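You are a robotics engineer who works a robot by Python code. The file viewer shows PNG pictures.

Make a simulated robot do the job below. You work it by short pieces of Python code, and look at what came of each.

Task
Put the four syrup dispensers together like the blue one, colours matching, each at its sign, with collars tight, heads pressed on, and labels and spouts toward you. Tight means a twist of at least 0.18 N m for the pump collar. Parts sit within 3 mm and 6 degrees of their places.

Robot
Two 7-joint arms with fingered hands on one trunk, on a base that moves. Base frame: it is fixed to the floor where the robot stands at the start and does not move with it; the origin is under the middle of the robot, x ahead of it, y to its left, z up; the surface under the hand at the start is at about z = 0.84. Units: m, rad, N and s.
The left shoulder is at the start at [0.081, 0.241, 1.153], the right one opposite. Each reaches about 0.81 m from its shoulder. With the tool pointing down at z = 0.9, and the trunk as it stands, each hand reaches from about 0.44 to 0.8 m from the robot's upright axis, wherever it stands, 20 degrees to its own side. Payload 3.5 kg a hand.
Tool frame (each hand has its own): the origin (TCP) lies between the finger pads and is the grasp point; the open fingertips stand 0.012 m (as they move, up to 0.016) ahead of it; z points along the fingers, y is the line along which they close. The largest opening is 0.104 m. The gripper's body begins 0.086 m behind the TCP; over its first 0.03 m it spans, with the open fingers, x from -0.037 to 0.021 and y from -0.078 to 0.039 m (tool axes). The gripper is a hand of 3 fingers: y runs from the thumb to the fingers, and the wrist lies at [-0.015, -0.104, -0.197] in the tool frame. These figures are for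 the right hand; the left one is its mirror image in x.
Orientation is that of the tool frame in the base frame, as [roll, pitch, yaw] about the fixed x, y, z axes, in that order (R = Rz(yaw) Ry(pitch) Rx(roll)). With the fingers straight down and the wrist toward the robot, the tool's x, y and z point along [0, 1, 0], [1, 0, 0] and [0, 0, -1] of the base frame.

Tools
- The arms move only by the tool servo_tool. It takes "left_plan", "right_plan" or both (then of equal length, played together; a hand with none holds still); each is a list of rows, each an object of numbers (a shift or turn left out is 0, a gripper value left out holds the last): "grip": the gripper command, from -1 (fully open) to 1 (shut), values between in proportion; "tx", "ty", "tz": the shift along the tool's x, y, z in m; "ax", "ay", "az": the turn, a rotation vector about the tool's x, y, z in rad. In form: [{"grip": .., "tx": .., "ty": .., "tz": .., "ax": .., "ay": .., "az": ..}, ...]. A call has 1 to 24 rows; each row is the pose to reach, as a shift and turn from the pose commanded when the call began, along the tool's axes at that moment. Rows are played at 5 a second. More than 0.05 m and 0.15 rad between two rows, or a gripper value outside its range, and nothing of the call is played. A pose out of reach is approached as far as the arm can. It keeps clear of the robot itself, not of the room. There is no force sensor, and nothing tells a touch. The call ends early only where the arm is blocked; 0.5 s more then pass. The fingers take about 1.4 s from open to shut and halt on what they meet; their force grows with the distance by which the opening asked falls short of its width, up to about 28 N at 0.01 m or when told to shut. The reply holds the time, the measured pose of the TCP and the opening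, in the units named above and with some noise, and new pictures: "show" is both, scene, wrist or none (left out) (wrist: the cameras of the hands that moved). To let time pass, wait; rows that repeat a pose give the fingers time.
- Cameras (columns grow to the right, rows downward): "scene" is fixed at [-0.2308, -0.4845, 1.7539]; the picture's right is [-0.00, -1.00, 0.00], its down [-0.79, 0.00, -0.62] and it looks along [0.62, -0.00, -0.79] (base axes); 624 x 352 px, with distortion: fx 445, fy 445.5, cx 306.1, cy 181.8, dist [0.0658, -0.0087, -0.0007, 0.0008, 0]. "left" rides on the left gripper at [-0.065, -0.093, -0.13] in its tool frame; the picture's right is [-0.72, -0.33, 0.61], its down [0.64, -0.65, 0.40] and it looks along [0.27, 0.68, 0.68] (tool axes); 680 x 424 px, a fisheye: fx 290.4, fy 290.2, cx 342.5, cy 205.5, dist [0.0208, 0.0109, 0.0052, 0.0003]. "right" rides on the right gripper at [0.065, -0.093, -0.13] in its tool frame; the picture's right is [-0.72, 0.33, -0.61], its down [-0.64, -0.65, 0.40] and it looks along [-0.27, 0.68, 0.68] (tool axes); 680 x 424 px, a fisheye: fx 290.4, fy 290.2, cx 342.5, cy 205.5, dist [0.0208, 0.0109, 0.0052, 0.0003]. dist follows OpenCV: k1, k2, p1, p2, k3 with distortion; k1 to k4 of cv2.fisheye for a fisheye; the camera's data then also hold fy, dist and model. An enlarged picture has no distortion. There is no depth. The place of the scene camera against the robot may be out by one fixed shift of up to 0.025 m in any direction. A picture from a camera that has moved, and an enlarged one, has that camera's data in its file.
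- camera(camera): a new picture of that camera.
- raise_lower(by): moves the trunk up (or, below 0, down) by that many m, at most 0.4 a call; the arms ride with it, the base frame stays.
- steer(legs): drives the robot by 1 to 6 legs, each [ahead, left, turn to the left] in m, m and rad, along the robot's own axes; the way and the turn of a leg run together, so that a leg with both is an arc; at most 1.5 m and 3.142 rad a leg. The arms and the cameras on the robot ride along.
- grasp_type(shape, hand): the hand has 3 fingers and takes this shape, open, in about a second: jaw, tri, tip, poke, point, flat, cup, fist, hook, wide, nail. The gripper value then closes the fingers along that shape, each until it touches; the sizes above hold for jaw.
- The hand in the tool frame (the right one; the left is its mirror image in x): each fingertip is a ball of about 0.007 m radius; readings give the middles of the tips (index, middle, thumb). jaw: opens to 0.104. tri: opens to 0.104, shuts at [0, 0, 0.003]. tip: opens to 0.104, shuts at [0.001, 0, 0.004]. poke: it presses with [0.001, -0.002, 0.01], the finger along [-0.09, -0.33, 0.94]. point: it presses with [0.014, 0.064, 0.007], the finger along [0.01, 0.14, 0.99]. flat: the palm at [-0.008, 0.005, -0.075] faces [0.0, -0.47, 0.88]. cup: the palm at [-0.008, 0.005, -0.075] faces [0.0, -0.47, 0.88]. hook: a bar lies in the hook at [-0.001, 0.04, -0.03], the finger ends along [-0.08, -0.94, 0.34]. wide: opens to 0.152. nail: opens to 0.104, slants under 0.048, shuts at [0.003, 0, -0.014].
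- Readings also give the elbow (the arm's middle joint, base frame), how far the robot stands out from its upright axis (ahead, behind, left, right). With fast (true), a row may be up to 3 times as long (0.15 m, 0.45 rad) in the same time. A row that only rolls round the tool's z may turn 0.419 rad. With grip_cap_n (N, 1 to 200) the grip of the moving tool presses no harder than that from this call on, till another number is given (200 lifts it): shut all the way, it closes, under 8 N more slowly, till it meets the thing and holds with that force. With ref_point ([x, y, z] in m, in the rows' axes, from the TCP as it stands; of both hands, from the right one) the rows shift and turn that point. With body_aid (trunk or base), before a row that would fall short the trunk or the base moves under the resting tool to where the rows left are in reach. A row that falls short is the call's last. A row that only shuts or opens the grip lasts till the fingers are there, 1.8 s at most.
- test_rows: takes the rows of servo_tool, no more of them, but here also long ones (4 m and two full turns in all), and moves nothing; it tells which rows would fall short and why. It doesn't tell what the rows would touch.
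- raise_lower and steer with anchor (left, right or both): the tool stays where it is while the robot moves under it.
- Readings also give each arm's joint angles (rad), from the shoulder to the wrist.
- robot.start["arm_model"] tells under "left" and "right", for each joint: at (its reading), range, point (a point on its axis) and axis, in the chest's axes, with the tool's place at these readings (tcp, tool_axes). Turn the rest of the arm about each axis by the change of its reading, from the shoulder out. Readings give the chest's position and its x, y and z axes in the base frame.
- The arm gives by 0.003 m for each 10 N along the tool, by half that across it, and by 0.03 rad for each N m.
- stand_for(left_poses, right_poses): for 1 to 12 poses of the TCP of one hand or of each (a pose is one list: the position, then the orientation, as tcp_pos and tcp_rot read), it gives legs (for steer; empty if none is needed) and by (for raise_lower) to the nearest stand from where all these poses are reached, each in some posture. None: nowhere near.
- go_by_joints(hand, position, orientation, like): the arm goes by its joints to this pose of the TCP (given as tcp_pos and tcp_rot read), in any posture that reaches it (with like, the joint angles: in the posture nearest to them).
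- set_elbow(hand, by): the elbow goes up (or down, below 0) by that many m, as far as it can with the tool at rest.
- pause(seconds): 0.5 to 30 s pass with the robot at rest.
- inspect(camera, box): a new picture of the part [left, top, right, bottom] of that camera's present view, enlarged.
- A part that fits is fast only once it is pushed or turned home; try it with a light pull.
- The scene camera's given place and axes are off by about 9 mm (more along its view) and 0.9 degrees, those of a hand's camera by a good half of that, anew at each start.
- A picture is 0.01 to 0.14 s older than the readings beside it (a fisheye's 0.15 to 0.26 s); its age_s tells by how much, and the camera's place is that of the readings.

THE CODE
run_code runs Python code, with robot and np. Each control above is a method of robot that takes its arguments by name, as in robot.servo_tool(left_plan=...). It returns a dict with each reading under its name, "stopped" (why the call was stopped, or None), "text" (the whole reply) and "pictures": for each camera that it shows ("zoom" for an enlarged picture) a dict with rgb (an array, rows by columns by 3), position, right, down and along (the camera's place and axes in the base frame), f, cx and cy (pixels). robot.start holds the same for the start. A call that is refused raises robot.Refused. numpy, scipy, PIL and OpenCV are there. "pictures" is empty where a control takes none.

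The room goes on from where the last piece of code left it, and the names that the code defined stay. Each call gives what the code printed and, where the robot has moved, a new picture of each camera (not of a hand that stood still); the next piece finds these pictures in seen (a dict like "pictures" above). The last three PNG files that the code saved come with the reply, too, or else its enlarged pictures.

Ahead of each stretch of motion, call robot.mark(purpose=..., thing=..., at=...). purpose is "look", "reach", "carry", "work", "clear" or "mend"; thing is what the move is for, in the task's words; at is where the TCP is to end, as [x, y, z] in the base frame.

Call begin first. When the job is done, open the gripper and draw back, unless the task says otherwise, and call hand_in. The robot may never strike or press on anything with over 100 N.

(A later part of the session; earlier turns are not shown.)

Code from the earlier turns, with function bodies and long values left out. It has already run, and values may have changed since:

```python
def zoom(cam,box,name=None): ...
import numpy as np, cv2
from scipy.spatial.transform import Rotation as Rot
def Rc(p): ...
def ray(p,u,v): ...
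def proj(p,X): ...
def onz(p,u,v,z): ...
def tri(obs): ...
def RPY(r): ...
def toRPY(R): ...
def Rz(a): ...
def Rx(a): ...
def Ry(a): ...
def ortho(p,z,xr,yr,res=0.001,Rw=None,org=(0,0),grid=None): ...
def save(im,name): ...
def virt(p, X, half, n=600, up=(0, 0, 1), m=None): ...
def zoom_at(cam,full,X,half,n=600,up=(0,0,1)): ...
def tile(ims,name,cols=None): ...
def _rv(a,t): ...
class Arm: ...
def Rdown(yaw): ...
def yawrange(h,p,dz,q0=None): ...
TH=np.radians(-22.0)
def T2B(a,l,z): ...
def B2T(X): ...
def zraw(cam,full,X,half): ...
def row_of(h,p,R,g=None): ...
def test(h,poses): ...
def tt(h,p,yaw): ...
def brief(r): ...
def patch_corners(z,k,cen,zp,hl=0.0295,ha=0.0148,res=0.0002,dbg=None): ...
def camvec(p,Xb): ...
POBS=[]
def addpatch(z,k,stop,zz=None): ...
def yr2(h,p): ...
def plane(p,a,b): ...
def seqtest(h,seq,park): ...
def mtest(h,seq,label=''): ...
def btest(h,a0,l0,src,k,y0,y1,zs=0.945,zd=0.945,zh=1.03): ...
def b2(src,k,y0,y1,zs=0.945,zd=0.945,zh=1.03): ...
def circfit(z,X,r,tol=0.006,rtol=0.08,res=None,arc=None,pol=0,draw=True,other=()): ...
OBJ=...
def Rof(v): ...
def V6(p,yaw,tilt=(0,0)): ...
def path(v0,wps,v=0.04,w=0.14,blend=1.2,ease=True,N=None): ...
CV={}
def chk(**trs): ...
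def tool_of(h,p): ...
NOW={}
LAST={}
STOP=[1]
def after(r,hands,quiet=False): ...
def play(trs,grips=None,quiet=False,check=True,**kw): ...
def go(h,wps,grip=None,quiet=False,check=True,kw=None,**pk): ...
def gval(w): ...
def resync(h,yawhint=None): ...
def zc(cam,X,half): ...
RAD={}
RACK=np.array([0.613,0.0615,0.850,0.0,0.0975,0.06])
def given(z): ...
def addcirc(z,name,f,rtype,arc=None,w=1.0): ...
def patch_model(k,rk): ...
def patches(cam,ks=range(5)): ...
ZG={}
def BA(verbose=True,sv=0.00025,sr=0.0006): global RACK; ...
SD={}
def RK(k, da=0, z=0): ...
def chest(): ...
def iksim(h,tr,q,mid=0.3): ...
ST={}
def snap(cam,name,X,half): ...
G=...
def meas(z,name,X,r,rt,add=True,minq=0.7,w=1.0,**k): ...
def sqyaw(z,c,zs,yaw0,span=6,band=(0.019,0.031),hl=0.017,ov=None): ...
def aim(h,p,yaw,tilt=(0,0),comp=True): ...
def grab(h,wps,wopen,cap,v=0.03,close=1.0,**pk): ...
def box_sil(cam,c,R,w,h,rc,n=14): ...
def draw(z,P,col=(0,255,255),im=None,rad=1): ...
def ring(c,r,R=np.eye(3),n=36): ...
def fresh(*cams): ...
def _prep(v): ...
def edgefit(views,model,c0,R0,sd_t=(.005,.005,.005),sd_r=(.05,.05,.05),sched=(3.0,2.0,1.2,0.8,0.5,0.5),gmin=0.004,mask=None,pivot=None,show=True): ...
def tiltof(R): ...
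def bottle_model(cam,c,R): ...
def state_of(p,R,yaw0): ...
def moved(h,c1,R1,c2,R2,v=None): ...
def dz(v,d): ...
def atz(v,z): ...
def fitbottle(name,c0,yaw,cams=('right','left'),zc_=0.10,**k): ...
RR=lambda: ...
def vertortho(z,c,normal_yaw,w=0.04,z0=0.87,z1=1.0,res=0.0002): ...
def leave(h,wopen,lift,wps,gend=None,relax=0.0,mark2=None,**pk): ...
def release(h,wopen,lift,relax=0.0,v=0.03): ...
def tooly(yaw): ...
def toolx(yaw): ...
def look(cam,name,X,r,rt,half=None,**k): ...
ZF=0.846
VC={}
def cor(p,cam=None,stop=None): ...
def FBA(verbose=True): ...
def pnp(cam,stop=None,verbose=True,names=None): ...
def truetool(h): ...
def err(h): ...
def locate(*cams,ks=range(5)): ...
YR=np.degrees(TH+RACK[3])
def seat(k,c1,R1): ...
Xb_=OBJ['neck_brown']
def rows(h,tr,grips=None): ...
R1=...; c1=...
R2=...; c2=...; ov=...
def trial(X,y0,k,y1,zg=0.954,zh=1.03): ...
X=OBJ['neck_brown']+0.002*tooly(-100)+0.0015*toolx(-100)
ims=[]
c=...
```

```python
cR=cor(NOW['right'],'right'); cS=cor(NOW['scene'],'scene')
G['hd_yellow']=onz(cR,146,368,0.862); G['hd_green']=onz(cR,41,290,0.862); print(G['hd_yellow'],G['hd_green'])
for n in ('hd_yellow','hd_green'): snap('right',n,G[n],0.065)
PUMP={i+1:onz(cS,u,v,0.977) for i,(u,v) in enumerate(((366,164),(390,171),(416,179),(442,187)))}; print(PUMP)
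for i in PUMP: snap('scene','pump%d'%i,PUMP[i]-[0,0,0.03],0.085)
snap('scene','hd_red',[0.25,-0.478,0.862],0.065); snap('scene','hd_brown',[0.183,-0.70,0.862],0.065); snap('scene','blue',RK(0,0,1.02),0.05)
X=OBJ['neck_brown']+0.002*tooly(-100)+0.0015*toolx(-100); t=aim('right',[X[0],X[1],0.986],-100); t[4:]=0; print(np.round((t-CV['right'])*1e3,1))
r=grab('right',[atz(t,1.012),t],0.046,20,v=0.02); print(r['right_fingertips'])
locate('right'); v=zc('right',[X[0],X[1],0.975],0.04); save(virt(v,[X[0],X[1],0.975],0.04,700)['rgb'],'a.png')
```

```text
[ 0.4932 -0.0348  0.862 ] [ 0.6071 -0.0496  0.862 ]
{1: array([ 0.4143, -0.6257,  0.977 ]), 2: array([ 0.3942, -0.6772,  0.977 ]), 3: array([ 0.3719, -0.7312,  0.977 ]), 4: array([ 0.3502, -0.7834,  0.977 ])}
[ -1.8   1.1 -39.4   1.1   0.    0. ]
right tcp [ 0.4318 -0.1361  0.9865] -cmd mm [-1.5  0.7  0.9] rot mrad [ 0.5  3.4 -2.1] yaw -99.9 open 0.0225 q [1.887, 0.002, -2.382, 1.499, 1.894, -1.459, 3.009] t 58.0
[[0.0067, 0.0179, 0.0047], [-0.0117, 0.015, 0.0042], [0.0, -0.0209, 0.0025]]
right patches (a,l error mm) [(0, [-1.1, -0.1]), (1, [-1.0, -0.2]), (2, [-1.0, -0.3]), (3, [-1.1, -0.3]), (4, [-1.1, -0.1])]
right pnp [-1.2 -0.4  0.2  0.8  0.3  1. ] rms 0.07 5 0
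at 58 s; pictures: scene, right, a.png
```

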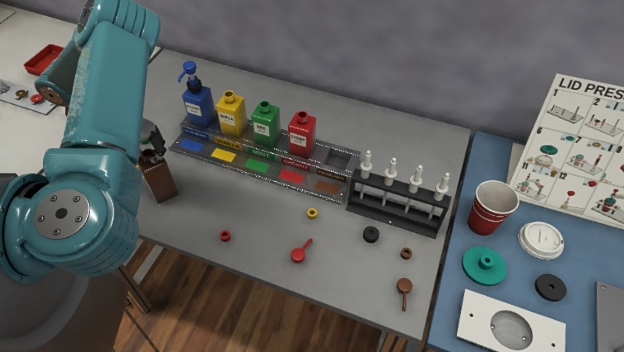

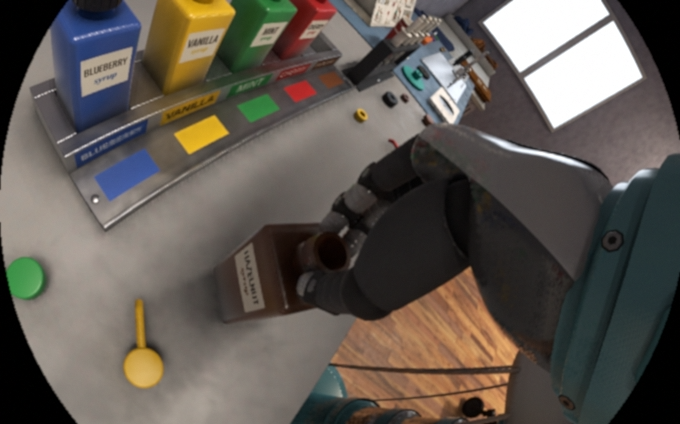

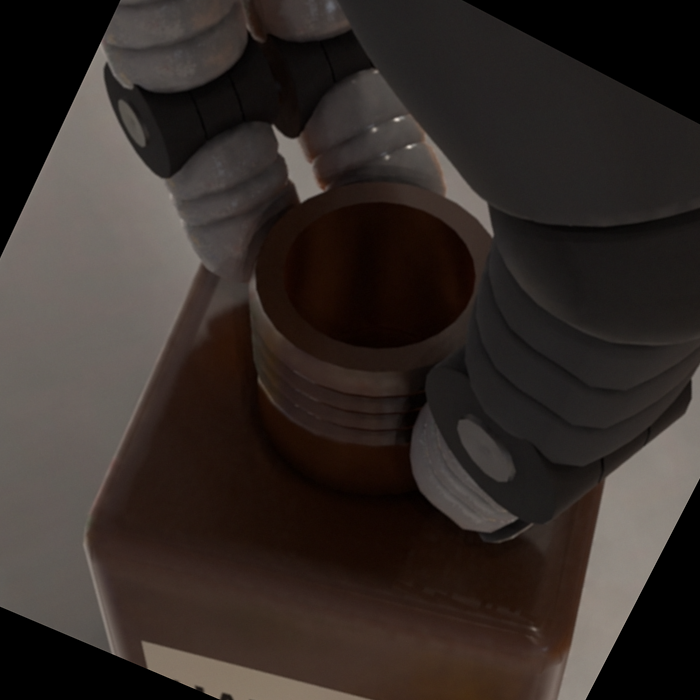

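```python
y1=-100+(180+YR-33.4); print(y1)
pk=RK(4,0,0.986+0.05)+0.0012*tooly(y1)
robot.mark(purpose='carry',thing='brown bottle',at=[float(pk[0]),float(pk[1]),0.992])
c=CV['right'].copy()
tr=path(c,[atz(c,1.015),V6(T2B(0.53,-0.12,1.045),-45),V6(T2B(0.575,-0.295,1.05),10),V6(T2B(0.65,-0.33,1.048),y1-2),V6(pk,y1)],v=0.042,w=0.14,blend=0.8); print(len(tr))
r=play({'right':tr}); print(r['right_fingertips'])
locate('right','left','scene')
t,R=truetool('right')
c1,R1,ov=fitbottle('bottle_n',t+[0,0,-0.1465]-0.0012*tooly(y1),YR,cams=('right','left','scene'),zc_=0.065,sd_t=(.003,.003,.001),sd_r=(.03,.03,.04),sched=(4,2.5,1.5,1,0.7,0.5)); tile(ov,'a.png'); print(RK(4))
```

```text
25.160859218148317
19
right tcp [ 0.5172 -0.5716  1.0357] -cmd mm [ 0.  -0.8 -0.3] rot mrad [ 0.5 -4.4 -4.9] yaw 25.2 open 0.0185 q [1.676, 1.173, -1.981, 0.859, 2.409, -0.899, -1.058] t 62.3
[[0.0059, 0.0158, 0.0045], [-0.0123, 0.0142, 0.0024], [0.0, -0.0192, 0.0029]]
right patches (a,l error mm) [(0, [1.8, -2.7]), (1, [1.9, -2.0]), (2, [1.8, -1.5]), (3, [1.8, -1.1])]
right pnp [-0.4 -0.3 -0.8  1.2 -2.9  2.5] rms 0.08 4 0
left patches (a,l error mm) [(0, [-0.4, -0.2]), (1, [-0.5, -0.1]), (2, [-0.6, -0.0]), (3, [-0.9, 0.0]), (4, [-0.9, 0.1])]
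left pnp [-0.2 -0.  -0.1 -0.2 -0.2 -1.1] rms 0.06 5 0
bottle_n foot [ 0.5169 -0.5747  0.888 ] shoulder [ 0.5157 -0.5717  1.0165] tilt [-23.3  -9.6] yaw -22.18 inliers [(97, 130), (55, 130), (24, 130)] sd [0.05 0.03 0.07 0.58 0.71 1.59]
[ 0.5161 -0.5713  0.    ]
at 62 s; pictures: scene, right
```

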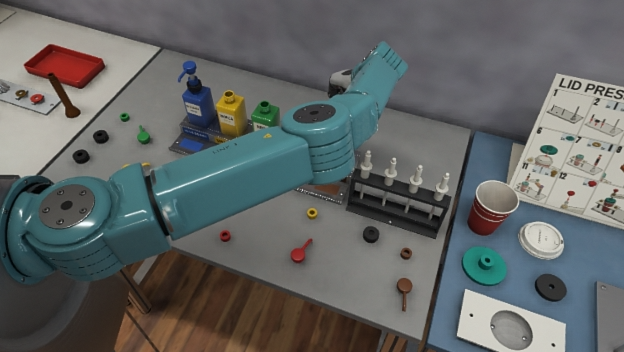

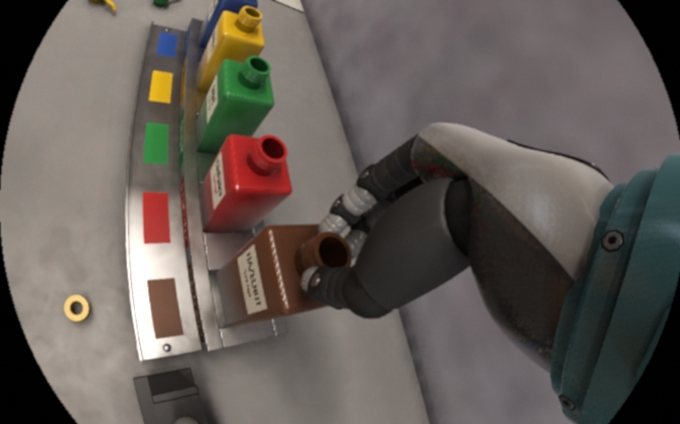

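View /workdir/runs/start0/a.png

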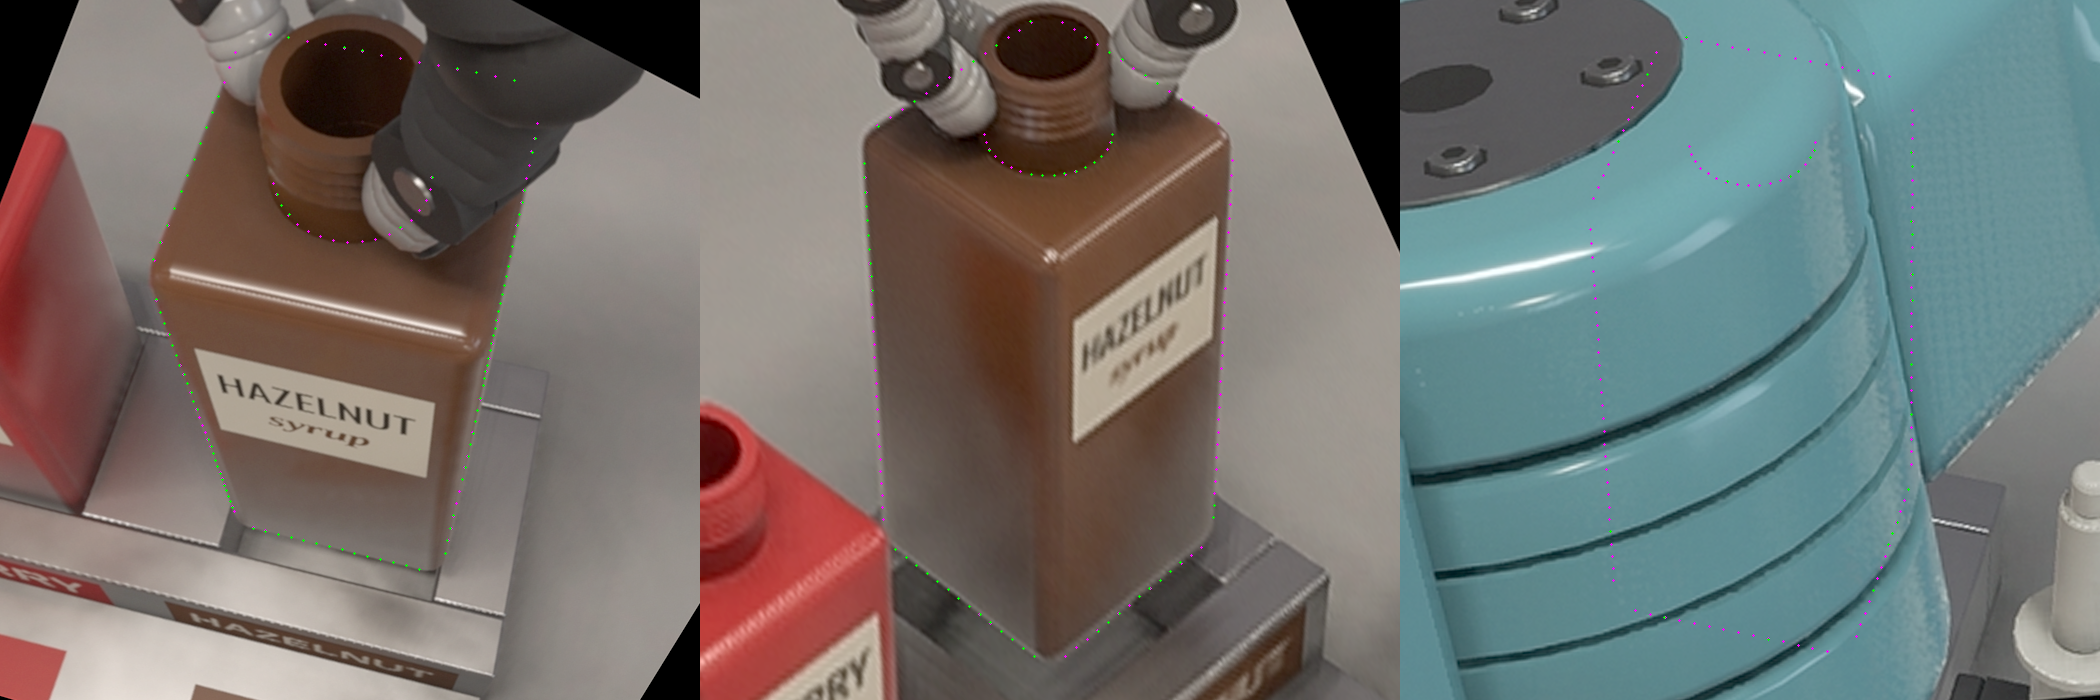

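```python
r=seat(4,c1,R1); locate('right','left')
c2,R2,ov=fitbottle('bottle_n',RK(4,0,ZF),YR,cams=('right','left'),zc_=0.085,sd_t=(.002,.002,.002),sd_r=(.01,.01,.02),sched=(2,1.5,1,0.7,0.5)); tile(ov,'b.png'); print(RK(4))
```

```text
[  0.6  -0.  -43.5  13.1  23.2   9.9]
right tcp [ 0.5175 -0.5698  0.9933] -cmd mm [-0.3  1.   0.8] rot mrad [-1.6 -2.4  1.7] yaw 25.9 open 0.0188 q [1.494, 1.096, -1.895, 0.705, 2.527, -0.916, -1.197] t 63.9
right patches (a,l error mm) [(0, [-0.6, 0.7]), (1, [-0.4, 0.8]), (2, [-0.2, 0.9]), (3, [0.0, 0.9])]
right pnp [ 0.1  0.9 -0.4 -1.1  0.6  1.9] rms 0.08 4 0
left patches (a,l error mm) [(0, [-0.3, 0.1]), (1, [-0.4, 0.2]), (2, [-0.4, 0.3]), (3, [-0.7, 0.5]), (4, [-0.7, 0.6])]
left pnp [-0.3 -0.  -0.2 -0.2  0.3 -1.1] rms 0.06 5 0
bottle_n foot [ 0.5149 -0.5713  0.8456] shoulder [ 0.5157 -0.5711  0.9741] tilt [-1.1  6.1] yaw -21.36 inliers [(84, 130), (54, 130)] sd [0.05 0.03 0.07 0.67 0.8  1.81]
[ 0.5161 -0.5713  0.    ]
at 64 s; pictures: scene, right, b.png
```

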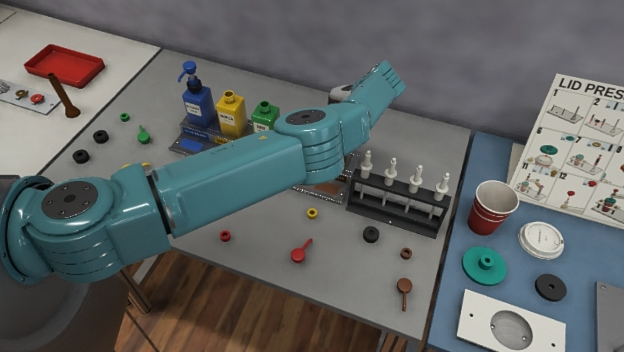

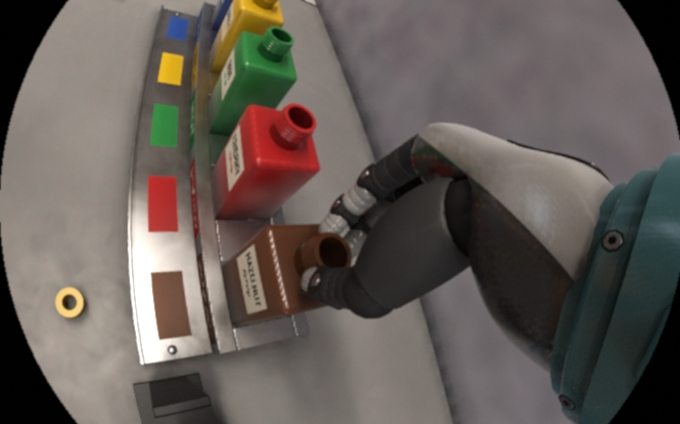

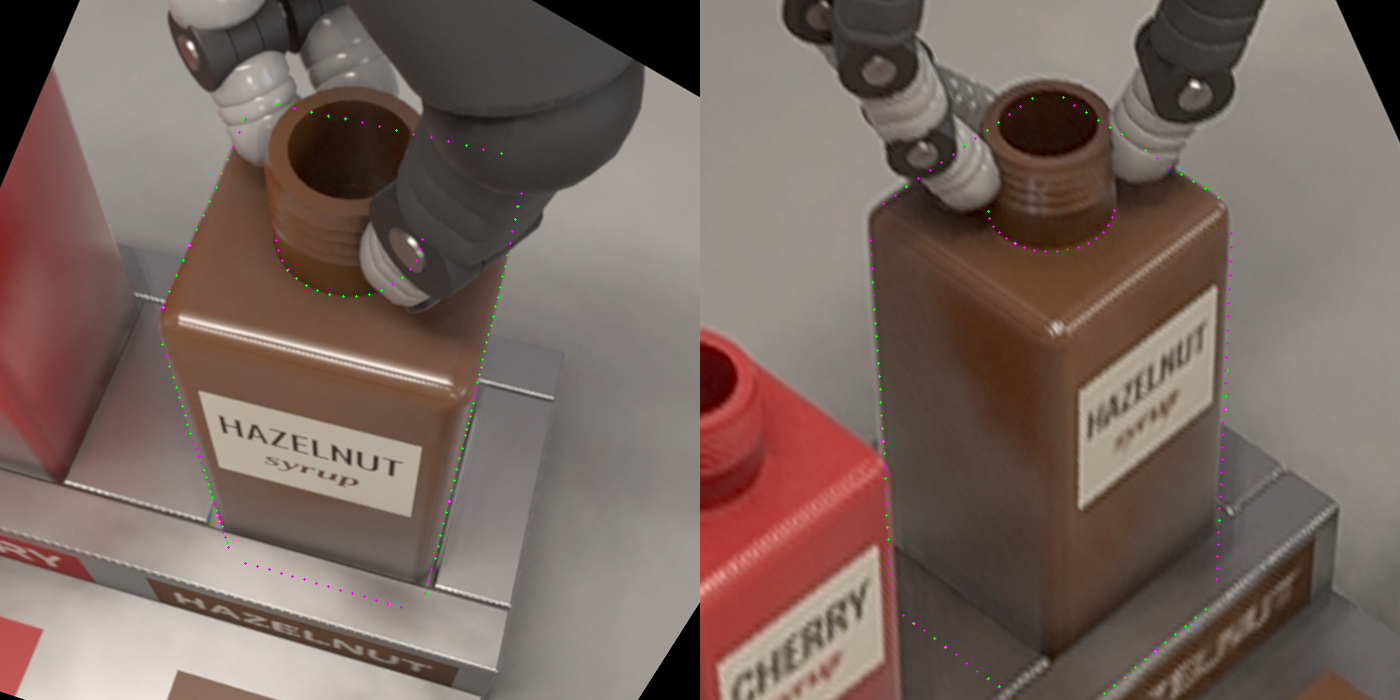

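```python
FBA(); YR=np.degrees(TH+RACK[3])
ims=[]
for i in (4,3):
    z=cor(ST['pump%d'%i,'right',2]); meas(z,'pump%d'%i,PUMP[i]+[-0.002,-0.002,0.003],0.0134,'flange',rtol=0.07,tol=0.006,minq=0.35,w=0.5)
for i in (1,2,3,4):
    z=cor(ST['pump%d'%i,'scene',18]); meas(z,'pump%d'%i,PUMP[i],0.0132,'flange',rtol=0.05,tol=0.005,minq=0.5); ZG['pump%d'%i]='pump'
FBA(); print({k:(OBJ[k],np.round(SD[k]*1e3,1)) for k in SD if k[:4] in ('pump','m1','m2','m3')})
tile(ims,'a.png',3)
def side(z,c,w=0.02,z0=0.84,z1=1.04,res=0.0002):
    d=np.array(c)[:2]-z['position'][:2]; return vertortho(z,c,np.degrees(np.arctan2(d[1],d[0])),w,z0,z1,res)
tile([side(cor(ST['pump%d'%i,'scene',18]),OBJ['pump%d'%i],0.025) for i in (1,2,3,4)]+[side(cor(ST['pump4','right',2]),OBJ['pump4'],0.025)],'b.png')
```

```text
left [ 2.3 -0.3 -4.1 -5.8  3.  -4.4] sd [0.7 0.7 0.7 1.3 1.1 1.2]
right [ 5.3  3.8  3.  -9.6 -6.4 -7.9] sd [0.3 0.3 0.4 1.  1.1 1.1]
scene [ 9.5  1.8  6.1 -9.2 -3.5 -5.4] sd [1.2 1.1 1.2 1.  1.1 1. ]
rack [0.6126 0.0561 0.846  0.0132 0.0982 0.0601] sd [0.4 0.4 0.1] rms mm [0.07 0.07] view corr max [1.4 0.7 1.2 7.8 4.9 6.9] rad {'col_in': 6.67, 'neck': 10.05, 'sl_in': 6.52, 'sl_out': 11.97}
pump4 right 2 [ 0.3473 -0.7915  0.98  ] r 13.85 q 0.24
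pump3 right 2 [ 0.3651 -0.7394  0.98  ] r 12.44 q 0.27
pump1 scene 18 [ 0.4112 -0.6258  0.977 ] r 13.43 q 0.79
pump2 scene 18 [ 0.3908 -0.6781  0.977 ] r 13.38 q 0.79
pump3 scene 18 [ 0.3705 -0.7305  0.977 ] r 13.37 q 0.74
pump4 scene 18 [ 0.3502 -0.7827  0.977 ] r 13.36 q 0.77
left [ 2.3 -0.3 -4.1 -5.8  3.  -4.4] sd [0.7 0.7 0.7 1.3 1.1 1.2]
right [ 5.3  3.8  3.  -9.6 -6.4 -7.9] sd [0.3 0.3 0.4 1.  1.1 1.1]
scene [ 9.5  1.8  6.1 -9.2 -3.5 -5.4] sd [1.2 1.1 1.2 1.  1.1 1. ]
rack [0.6126 0.0561 0.846  0.0132 0.0982 0.0601] sd [0.4 0.4 0.1] rms mm [0.07 0.07] view corr max [1.4 0.7 1.2 7.8 4.9 6.9] rad {'col_in': 6.67, 'flange': 13.38, 'neck': 10.05, 'sl_in': 6.52, 'sl_out': 11.97}
{'m1': (array([ 0.6242, -0.2958,  0.9961]), array([0.6, 0.4, 0.6])), 'm2': (array([ 0.5885, -0.3874,  0.9959]), array([0.5, 0.4, 0.5])), 'm3': (array([ 0.5512, -0.4802,  0.9976]), array([9.9, 0.4, 9.5])), 'pump1': (array([ 0.4112, -0.6258,  0.977 ]), array([6.4, 1.4, 7.7])), 'pump2': (array([ 0.3908, -0.6781,  0.977 ]), array([6.2, 1.9, 7.7])), 'pump3': (array([ 0.3705, -0.7305,  0.977 ]), array([6. , 2.4, 7.7])), 'pump4': (array([ 0.3502, -0.7827,  0.977 ]), array([5.8, 2.9, 7.7]))}
at 64 s; pictures: a.png, b.png
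```

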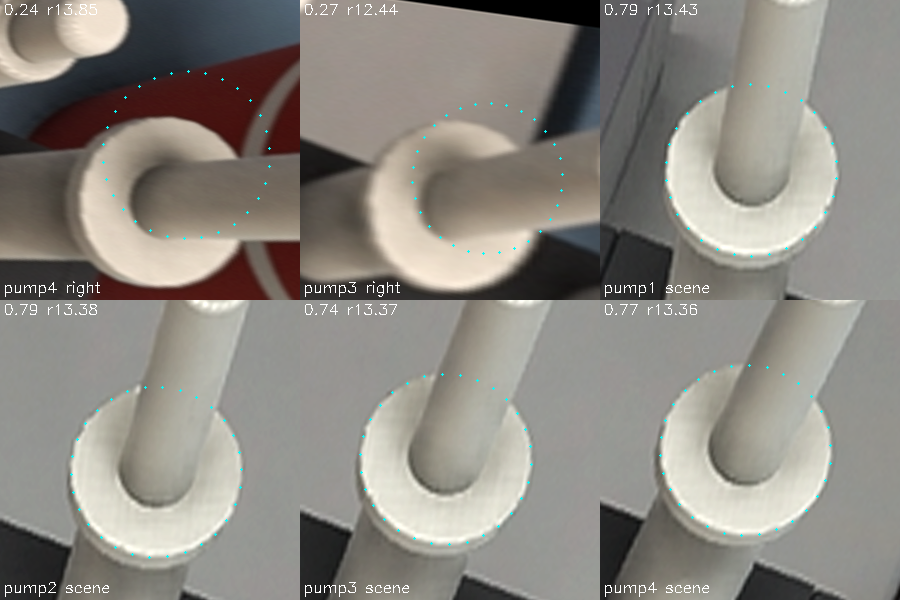

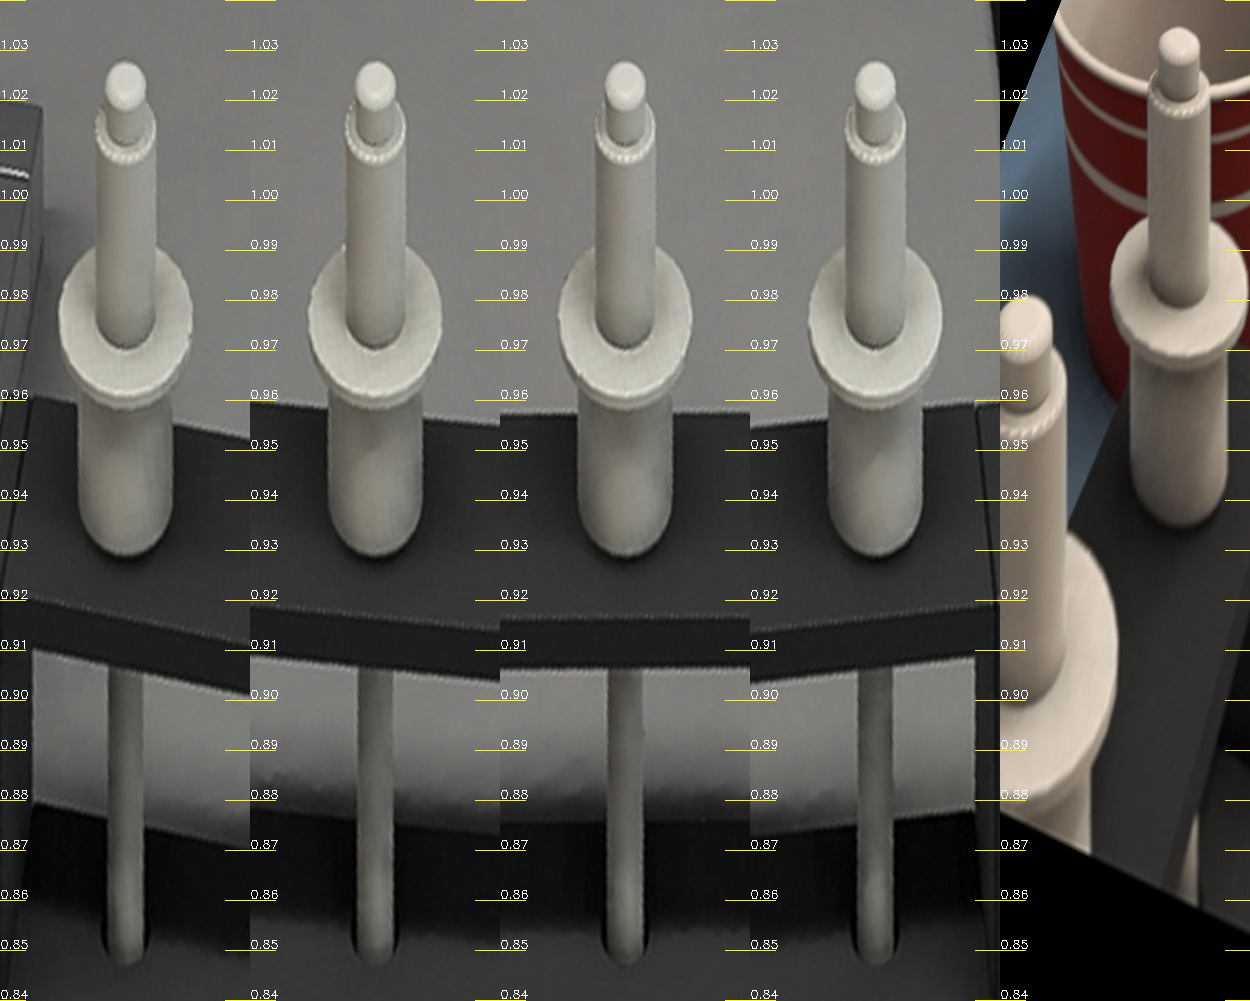

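```python
ims=[]
for i,Xg in ((4,[0.3396,-0.778,0.99]),(3,[0.3605,-0.726,0.99])):
    z=cor(ST['pump%d'%i,'right',2]); meas(z,'pump%d'%i,Xg,0.0131,'flange',rtol=0.04,tol=0.003,minq=0.35,w=0.5)
FBA(False); print({k:(OBJ[k],np.round(SD[k]*1e3,1)) for k in SD if k[:4]=='pump'},RAD['flange'])
YR=np.degrees(TH+RACK[3])
robot.mark(purpose='clear',thing='brown bottle',at=[0.517,-0.57,1.03])
r=release('right',0.045,0.04,relax=0.0)
def gpos(X,yaw,dx=0.002,dy=0.0): return np.array(X)+dx*toolx(yaw)+dy*tooly(yaw)
X=gpos(OBJ['pump1'],YR)
robot.mark(purpose='reach',thing='first pump',at=[float(X[0]),float(X[1]),1.016])
r=go('right',[V6([0.49,-0.585,1.065],12),V6([X[0],X[1],1.062],YR)],grip=gval(0.04),v=0.035)
locate('right','left','scene')
z=snap('right','pump1',OBJ['pump1']+[0,0,0.005],0.055); meas(z,'pump1',OBJ['pump1'],0.0131,'flange',rtol=0.04,tol=0.004,add=False); tile(ims,'a.png')
tile([virt(z,OBJ['pump1']+[0,0,0.005],0.05,800),side(z,OBJ['pump1'],0.025,0.92,1.05,0.00016)],'b.png')
```

```text
pump4 right 2 [ 0.3392 -0.7786  0.99  ] r 13.49 q 0.59
pump3 right 2 [ 0.3589 -0.7273  0.99  ] r 13.60 q 0.33
{'pump1': (array([ 0.3991, -0.6233,  0.9915]), array([0.6, 0.4, 0.6])), 'pump2': (array([ 0.3792, -0.6746,  0.9915]), array([0.6, 0.5, 0.6])), 'pump3': (array([ 0.3592, -0.726 ,  0.9915]), array([0.7, 0.5, 0.6])), 'pump4': (array([ 0.3392, -0.7772,  0.9915]), array([0.6, 0.6, 0.6]))} 0.01319105787741792
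right tcp [ 0.5184 -0.5691  1.0326] -cmd mm [0.7 1.7 0.1] rot mrad [ 0.8 -3.   0. ] yaw 25.9 open 0.0446 q [1.627, 1.162, -1.913, 0.827, 2.391, -0.927, -1.08] t 66.1
right tcp [ 0.3998 -0.622   1.0639] -cmd mm [-0.1 -0.5  1.9] rot mrad [-1.2 -3.4  3.2] yaw -21.2 open 0.0401 q [1.906, 1.735, -1.941, 1.627, 1.306, -0.855, 0.363] t 67.9
right patches (a,l error mm) [(1, [5.2, 0.4]), (2, [3.4, -0.2]), (3, [1.6, -0.6]), (4, [-0.3, -1.1])]
right pnp [ -0.5  -0.3   0.7  10.2  -3.9 -13.4] rms 0.09 4 0
left patches (a,l error mm) [(0, [0.0, 0.2]), (1, [-0.1, 0.2]), (2, [-0.1, 0.3]), (3, [-0.3, 0.3]), (4, [-0.3, 0.4])]
left pnp [-0.2  0.  -0.1 -0.3  0.3 -0.7] rms 0.04 5 0
pump1 right 23 [ 0.3991 -0.6232  0.9915] r 13.19 q 0.67
at 68 s; pictures: scene, right, a.png, b.png
```

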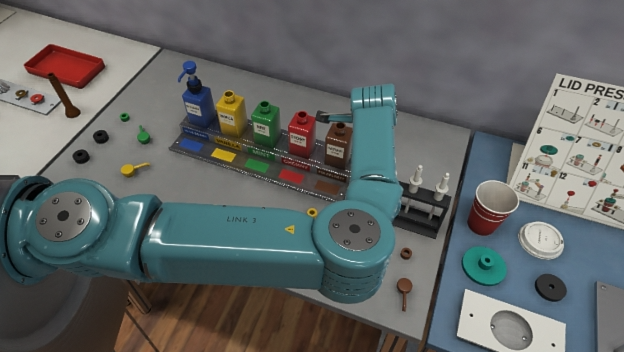

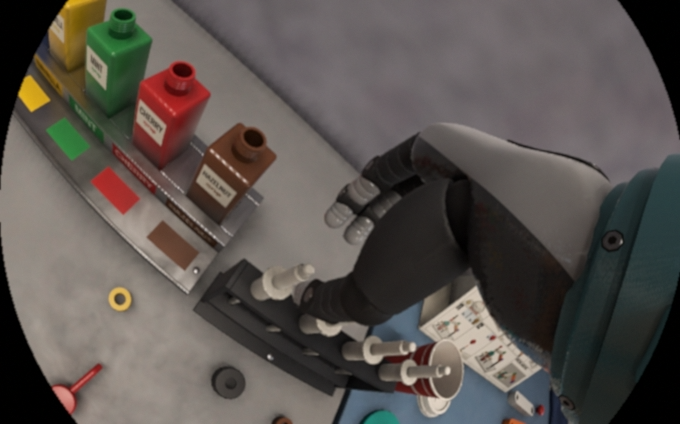

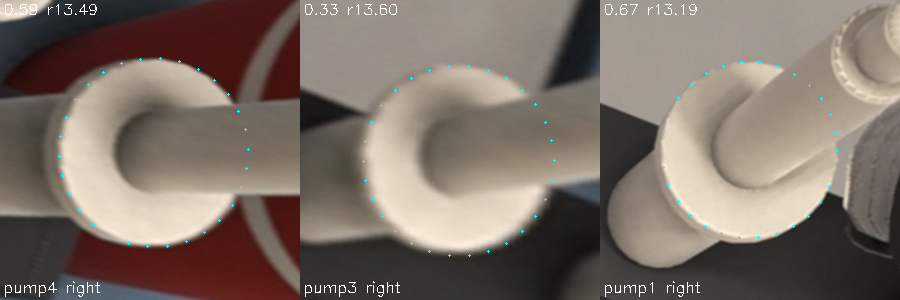

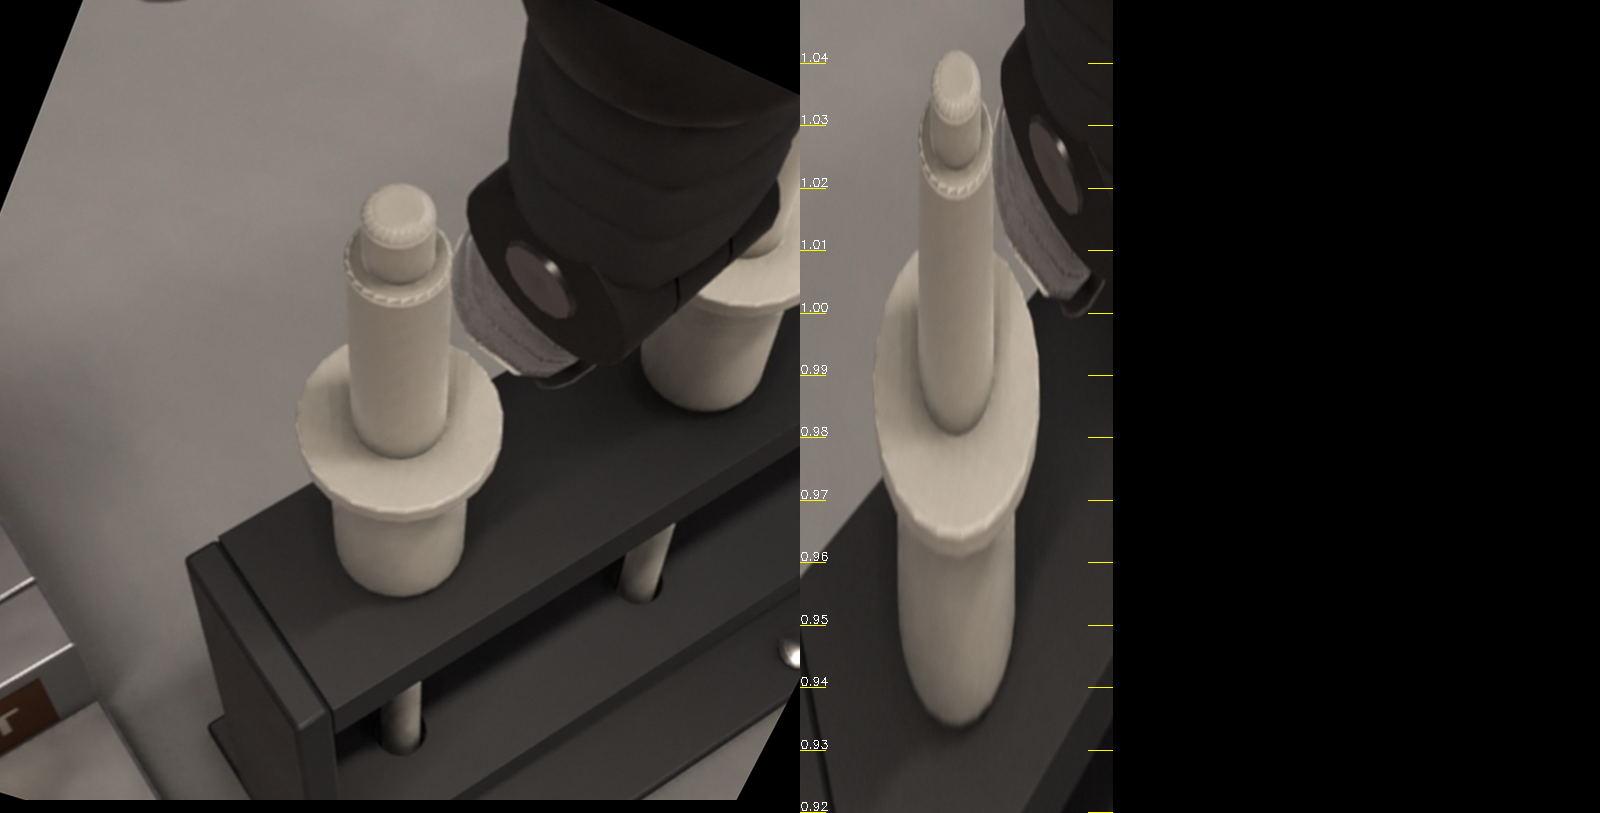

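```python
def pcheck():
    STOP[0]+=1; NOW['right']=robot.camera(camera='right')['pictures']['right']; print(NOW['right']['age_s'],tool_of('right',NOW['right'])[0],np.round(Rot.from_matrix(tool_of('right',NOW['right'])[1]@Rof(CV['right']).T).as_rotvec()*1e3,1)); patches('right'); pnp('right'); print('true-cmd',[np.round(e*1e3,1) for e in err('right')])
print('true-cmd',[np.round(e*1e3,1) for e in err('right')])
pcheck()
r=robot.pause(seconds=0.5); print(r['clock'],r['right_tcp_pos'],r['right_tcp_rot'],r['right_joint angles'])
pcheck()
```

```text
true-cmd [array([2.1, 0.3, 1.6]), array([-4.7, -3.3, 20.2])]
0.178 [ 0.3998 -0.622   1.0639] [-1.2 -3.4  3.2]
right patches (a,l error mm) [(1, [5.2, 0.4]), (2, [3.4, -0.2]), (3, [1.6, -0.6]), (4, [-0.3, -1.1])]
right pnp [ -0.5  -0.3   0.7  10.2  -3.9 -13.4] rms 0.09 4 0
true-cmd [array([2.1, 0.3, 1.6]), array([-4.8, -3.3, 20.2])]
68.4 [0.3991, -0.6212, 1.0613] [3.14, 0.0, 1.205] [1.906, 1.733, -1.941, 1.625, 1.307, -0.855, 0.36]
0.186 [ 0.4001 -0.6219  1.064 ] [-1.2 -2.2  4.9]
right patches (a,l error mm) [(1, [0.3, 2.4]), (2, [0.4, 1.8]), (3, [0.4, 1.4]), (4, [0.5, 0.9])]
right pnp [-0.5  0.4  0.7 -1.9  1.2 -0.8] rms 0.08 4 0
true-cmd [array([-0. , -0.8,  1.1]), array([-2.7, -0.8,  3.8])]
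at 68 s; pictures: scene, 477_zoom.png, 478_zoom.png, 479_zoom.png
```

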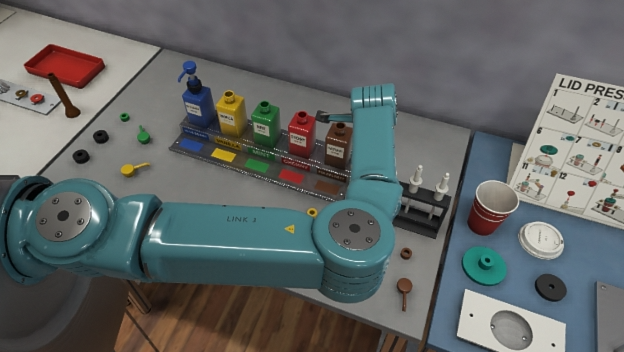

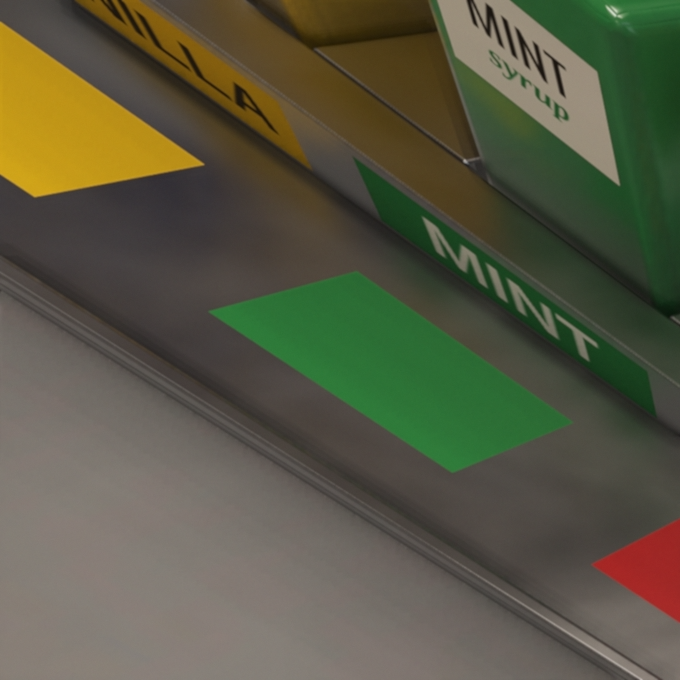

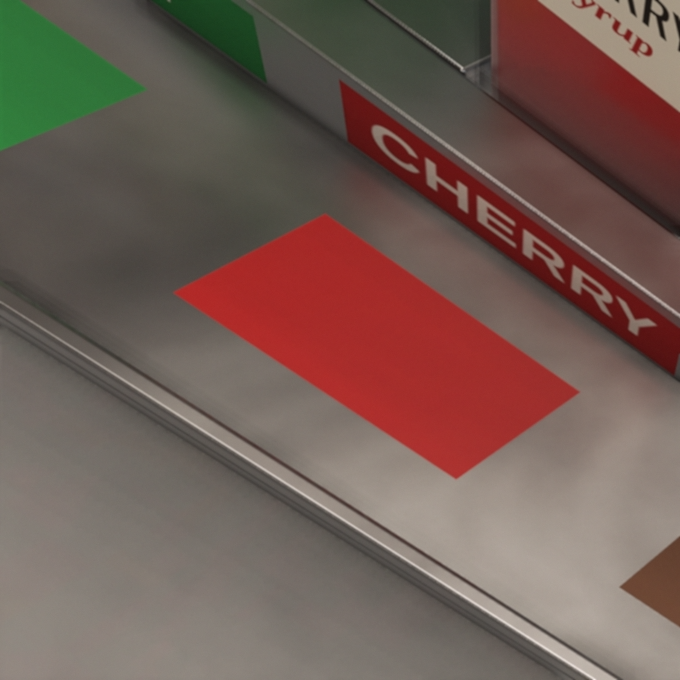

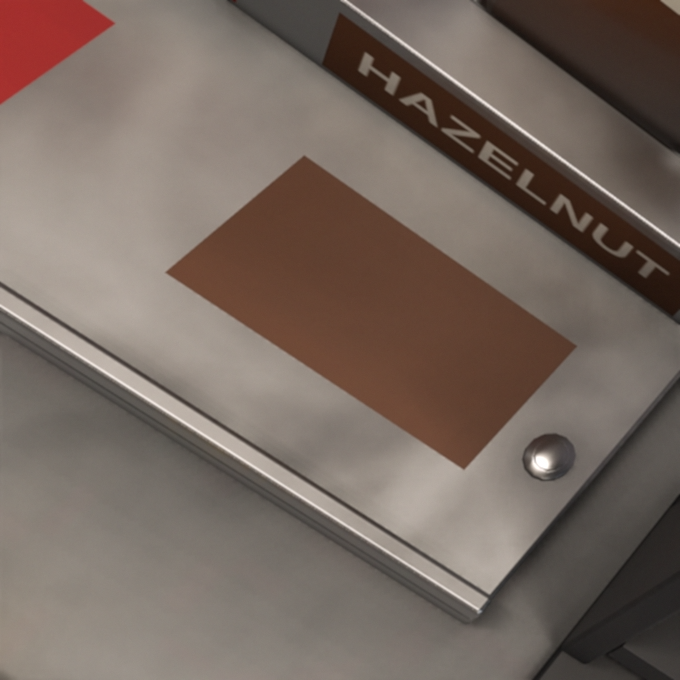

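```python
src=open('lib.py').read()
src=src.replace("(Vw[:-1]/[sv,sv,sv,sr,sr,sr]).ravel()","(Vw[:-1]/np.array([[0.0006]*3+[0.0016]*3 if (v[1] in SETTLED or (v[0]=='left' and v[1]<LEFTMOVED)) else [0.0015]*3+[0.008]*3 for v in views])).ravel()")
lib15=r'''
def settle(*cams,ks=range(5)):
    if STOP[0] not in SETTLED:
        r=robot.pause(seconds=0.5); LAST.update({k:v for k,v in r.items() if k!='pictures'}); STOP[0]+=1; SETTLED.add(STOP[0])
    import io,contextlib
    with contextlib.redirect_stdout(io.StringIO()): locate(*cams,ks=ks)
    for c in cams:
        if c!='scene': e,a=err(c); print(c,'settled: true-cmd',np.round(e*1e3,1),np.round(a*1e3,1),'pnp',np.round(VC.get((c,STOP[0]),np.zeros(6))*1e3,1),sum(o['cam']==c and o['stop']==STOP[0] for o in POBS))
'''
open('lib.py','w').write(src+lib15); i=src.index('def BA('); j=src.index('SD={}',i); exec(src[i:j]); exec(lib15)
SETTLED={0,STOP[0]}; LEFTMOVED=10**6
POBS[:]=[o for o in POBS if o['stop']!=STOP[0]-1]
ims=[]; look('right','pump1',OBJ['pump1'],0.0131,'flange',rtol=0.03,tol=0.003,minq=0.5); look('right','sl_yellow',OBJ['sl_yellow'],0.012,'sl_out',rtol=0.04,tol=0.003); look('right','col4',OBJ['col4'],0.0067,'col_in',rtol=0.05,tol=0.003,minq=0.5)
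for k in (2,3,4): look('right','m%d'%k,RK(k,0,0.996),0.010,'neck',pol=1,rtol=0.04,tol=0.004); ZG['m%d'%k]='mouth'
ZG['m1']='mouth'; fresh('scene'); look('scene','m4',RK(4,0,0.996),0.010,'neck',pol=1,rtol=0.04,tol=0.004)
FBA(); YR=np.degrees(TH+RACK[3]); print({k:OBJ[k] for k in SD if k[:4] in ('pump','m1','m2','m3','m4')}); print([RK(k) for k in range(1,5)]); print(err('right'))
t=aim('right',gpos(OBJ['pump1'],YR)+[0,0,0.025],YR); t[4:]=0; t[3]=CV['right'][3]; print(np.round((t-CV['right'])*1e3,1))
r=grab('right',[dz(t,0.03),t],0.03,10,v=0.02); print(r['right_fingertips'])
settle('right'); z=snap('right','pump1',OBJ['pump1']+[0,0,0.01],0.05); tile([virt(z,OBJ['pump1']+[0,0,0.01],0.045,800)],'b.png')
```

```text
pump1 right 25 [ 0.3995 -0.6234  0.9915] r 13.14 q 0.71
sl_yellow right 25 [ 0.3665 -0.5053  0.8529] r 12.02 q 1.00
col4 right 25 [ 0.3081 -0.6425  0.8578] r 6.77 q 0.71
m2 right 25 [ 0.5886 -0.3873  0.996 ] r 10.05 q 0.99
m3 right 25 [ 0.5532 -0.4801  0.996 ] r 10.10 q 1.00
m4 right 25 [ 0.5167 -0.5706  0.996 ] r 10.13 q 1.00
m4 scene 25 [ 0.5162 -0.5706  0.996 ] r 10.06 q 0.94
left [ 2.5 -0.5 -3.3 -5.5  3.9 -3.7] sd [1.  0.7 0.8 1.5 1.1 1.4]
right [  4.9   4.1   3.5 -10.4  -5.3  -7.4] sd [0.5 0.4 0.6 1.6 1.4 1.6]
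scene [ 8.4  1.4  6.8 -9.7 -2.7 -4.5] sd [1.5 1.2 1.6 1.1 1.4 1.5]
rack [0.6126 0.0558 0.846  0.0122 0.0981 0.06  ] sd [0.7 0.6 0.1] rms mm [0.07 0.08] view corr max [ 1.4  1.1  1.3 10.9  6.5 13.2] rad {'col_in': 6.68, 'flange': 13.15, 'neck': 10.05, 'sl_in': 6.51, 'sl_out': 11.97}
{'m1': array([ 0.6242, -0.296 ,  0.9958]), 'm2': array([ 0.5882, -0.3875,  0.9958]), 'm3': array([ 0.5526, -0.4801,  0.9958]), 'pump1': array([ 0.3991, -0.6231,  0.9912]), 'pump2': array([ 0.379 , -0.6743,  0.9912]), 'pump3': array([ 0.359 , -0.7256,  0.9912]), 'pump4': array([ 0.339 , -0.7768,  0.9912]), 'm4': array([ 0.516 , -0.5704,  0.9958])}
[array([ 0.6232, -0.2964,  0.    ]), array([ 0.5875, -0.3878,  0.    ]), array([ 0.5519, -0.4792,  0.    ]), array([ 0.5163, -0.5706,  0.    ])]
(array([-0.0002, -0.0005,  0.001 ]), array([-0.0013, -0.0013,  0.0044]))
[  0.1   0.7 -46.8   0.    0.    0. ]
right tcp [ 0.3992 -0.621   1.0162] -cmd mm [-0.8 -0.3  1.1] rot mrad [-0.5 -1.1  4.2] yaw -21.2 open 0.0067 q [1.822, 1.695, -2.033, 1.59, 1.283, -0.682, 0.421] t 71.4
[[0.0054, 0.0063, 0.004], [-0.0112, 0.0091, 0.003], [-0.0012, -0.0123, 0.0031]]
right settled: true-cmd [-0.3 -0.3  1. ] [-2.2 -1.9  4.8] pnp [-0.2 -0.3  0.3  0.8  1.3 -1. ] 3
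at 72 s; pictures: scene, right, b.png
```

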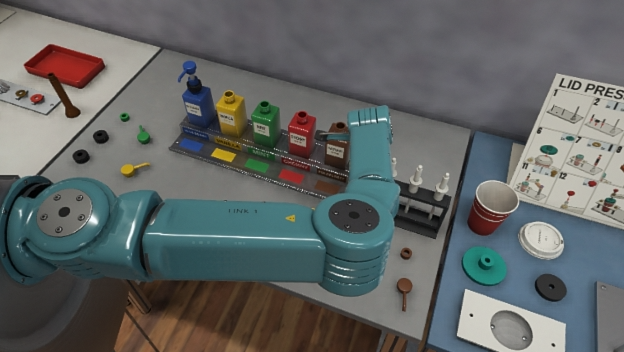

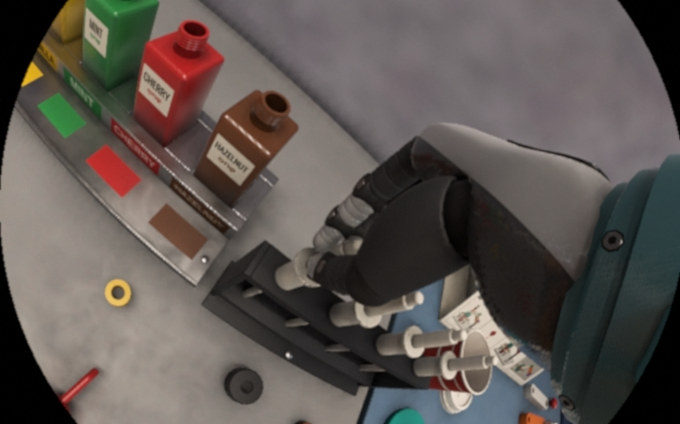

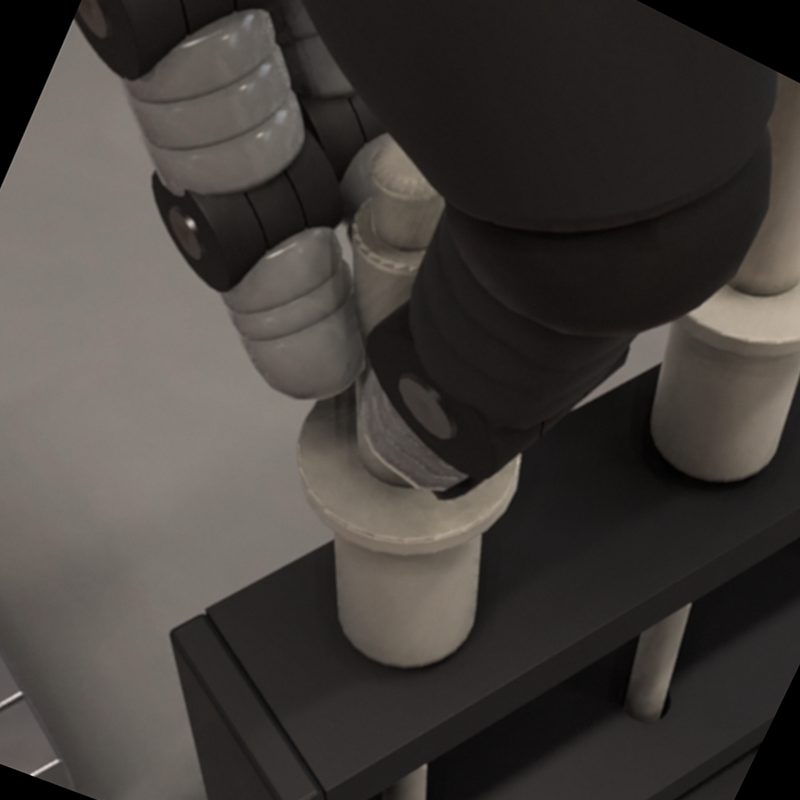

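```python
lib16=r'''
def revolve(solid,els,hole=None):
    """solid: [(z0,z1,r)] in mm; els: ('c',r,z0,z1,n) outlines or ('a',r,z,a0,a1,n) arcs (0 = toward the camera, both sides)"""
    sol=np.array(solid,float)*1e-3
    def model(cam,c,R):
        d=R.T@(np.array(cam)-c); a=np.arctan2(d[1],d[0]); rho=np.hypot(d[0],d[1]); P=[];N=[]
        for e in els:
            r=e[1]*1e-3
            if e[0]=='c':
                for s in (-1,1):
                    t=a+s*np.arccos(min(1,r/rho)); u=np.array([np.cos(t),np.sin(t),0])
                    for z in np.linspace(e[2],e[3],e[4]): P.append(r*u+[0,0,z*1e-3]); N.append(u)
            else:
                for s in (-1,1):
                    for t in a+s*np.radians(np.linspace(e[3],e[4],e[5])):
                        u=np.array([np.cos(t),np.sin(t),0]); P.append(r*u+[0,0,e[2]*1e-3]); N.append(u)
        P=np.array(P);N=np.array(N); v=d-P; v/=np.linalg.norm(v,axis=1)[:,None]
        Q=P[:,None]+v[:,None]*np.arange(0.0012,0.09,0.0005)[None,:,None]; rr=np.hypot(Q[...,0],Q[...,1]); hid=np.zeros(len(P),bool)
        for z0,z1,r in sol: hid|=((Q[...,2]>z0+0.0003)&(Q[...,2]<z1-0.0003)&(rr<r-0.0003)).any(1)
        P,N,v=P[~hid],N[~hid],v[~hid]
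        # image normal: across the curve's tangent
        T=np.cross([0,0,1.],N); Nn=np.cross(T,v); flip=np.sign((Nn*N).sum(1)+1e-9); isarc=np.abs((N*v).sum(1))>0.02
        Nn=np.where(isarc[:,None],Nn*flip[:,None],N); Nn/=np.linalg.norm(Nn,axis=1)[:,None]
        return P,Nn
    return model
def fit(name,model,c0,cams,centre,half,R0=np.eye(3),n=700,**k):
    vs=[]; cb=np.array(c0)+[0,0,centre]
    for c in cams:
        z=snap(c,name,cb,half*1.05)
        if z is not None: vs.append(virt(z,cb,half,n))
    k.setdefault('sd_r',(.03,.03,1e-4))
    c1,R1,ov,info=edgefit(vs,model,c0,R0,**k)
    print(name,c1,'tilt',np.round(tiltof(R1)*1e3,1),info); return c1,R1,ov
'''
open('lib.py','a').write(lib16); exec(lib16)
PS=[(-135,-37,3.5),(-37,-2.2,9.3),(-2.2,0,13.1),(0,37,6),(37,45,4)]
pump_model=revolve(PS,[('a',13.1,0,5,175,14),('a',13.1,-2.2,4,70,6),('c',9.3,-35,-4,10),('a',9.0,-36.8,5,60,5),('c',3.5,-125,-40,16)])
c1,R1,ov=fit('pump1',pump_model,OBJ['pump1'],['right'],-0.02,0.06,sd_t=(.002,.002,.0003),sched=(2,1.2,0.8,0.5)); save(ov[0],'a.png'); print(OBJ['pump1'])
t,R=truetool('right'); print('in tool',R.T@(c1-t),'stem at grip',R.T@(c1+R1[:,2]*0.021-t))
```

```text
pump1 [ 0.3984 -0.6239  0.9913] tilt [ 2.8 -1.9] inliers [(63, 84)] sd [0.13 0.15 0.28 2.86 2.21 0.1 ]
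[ 0.3991 -0.6231  0.9912]
in tool [-0.0032 -0.0003  0.0249] stem at grip [-0.0033 -0.0003  0.0039]
at 72 s; pictures: a.png
```

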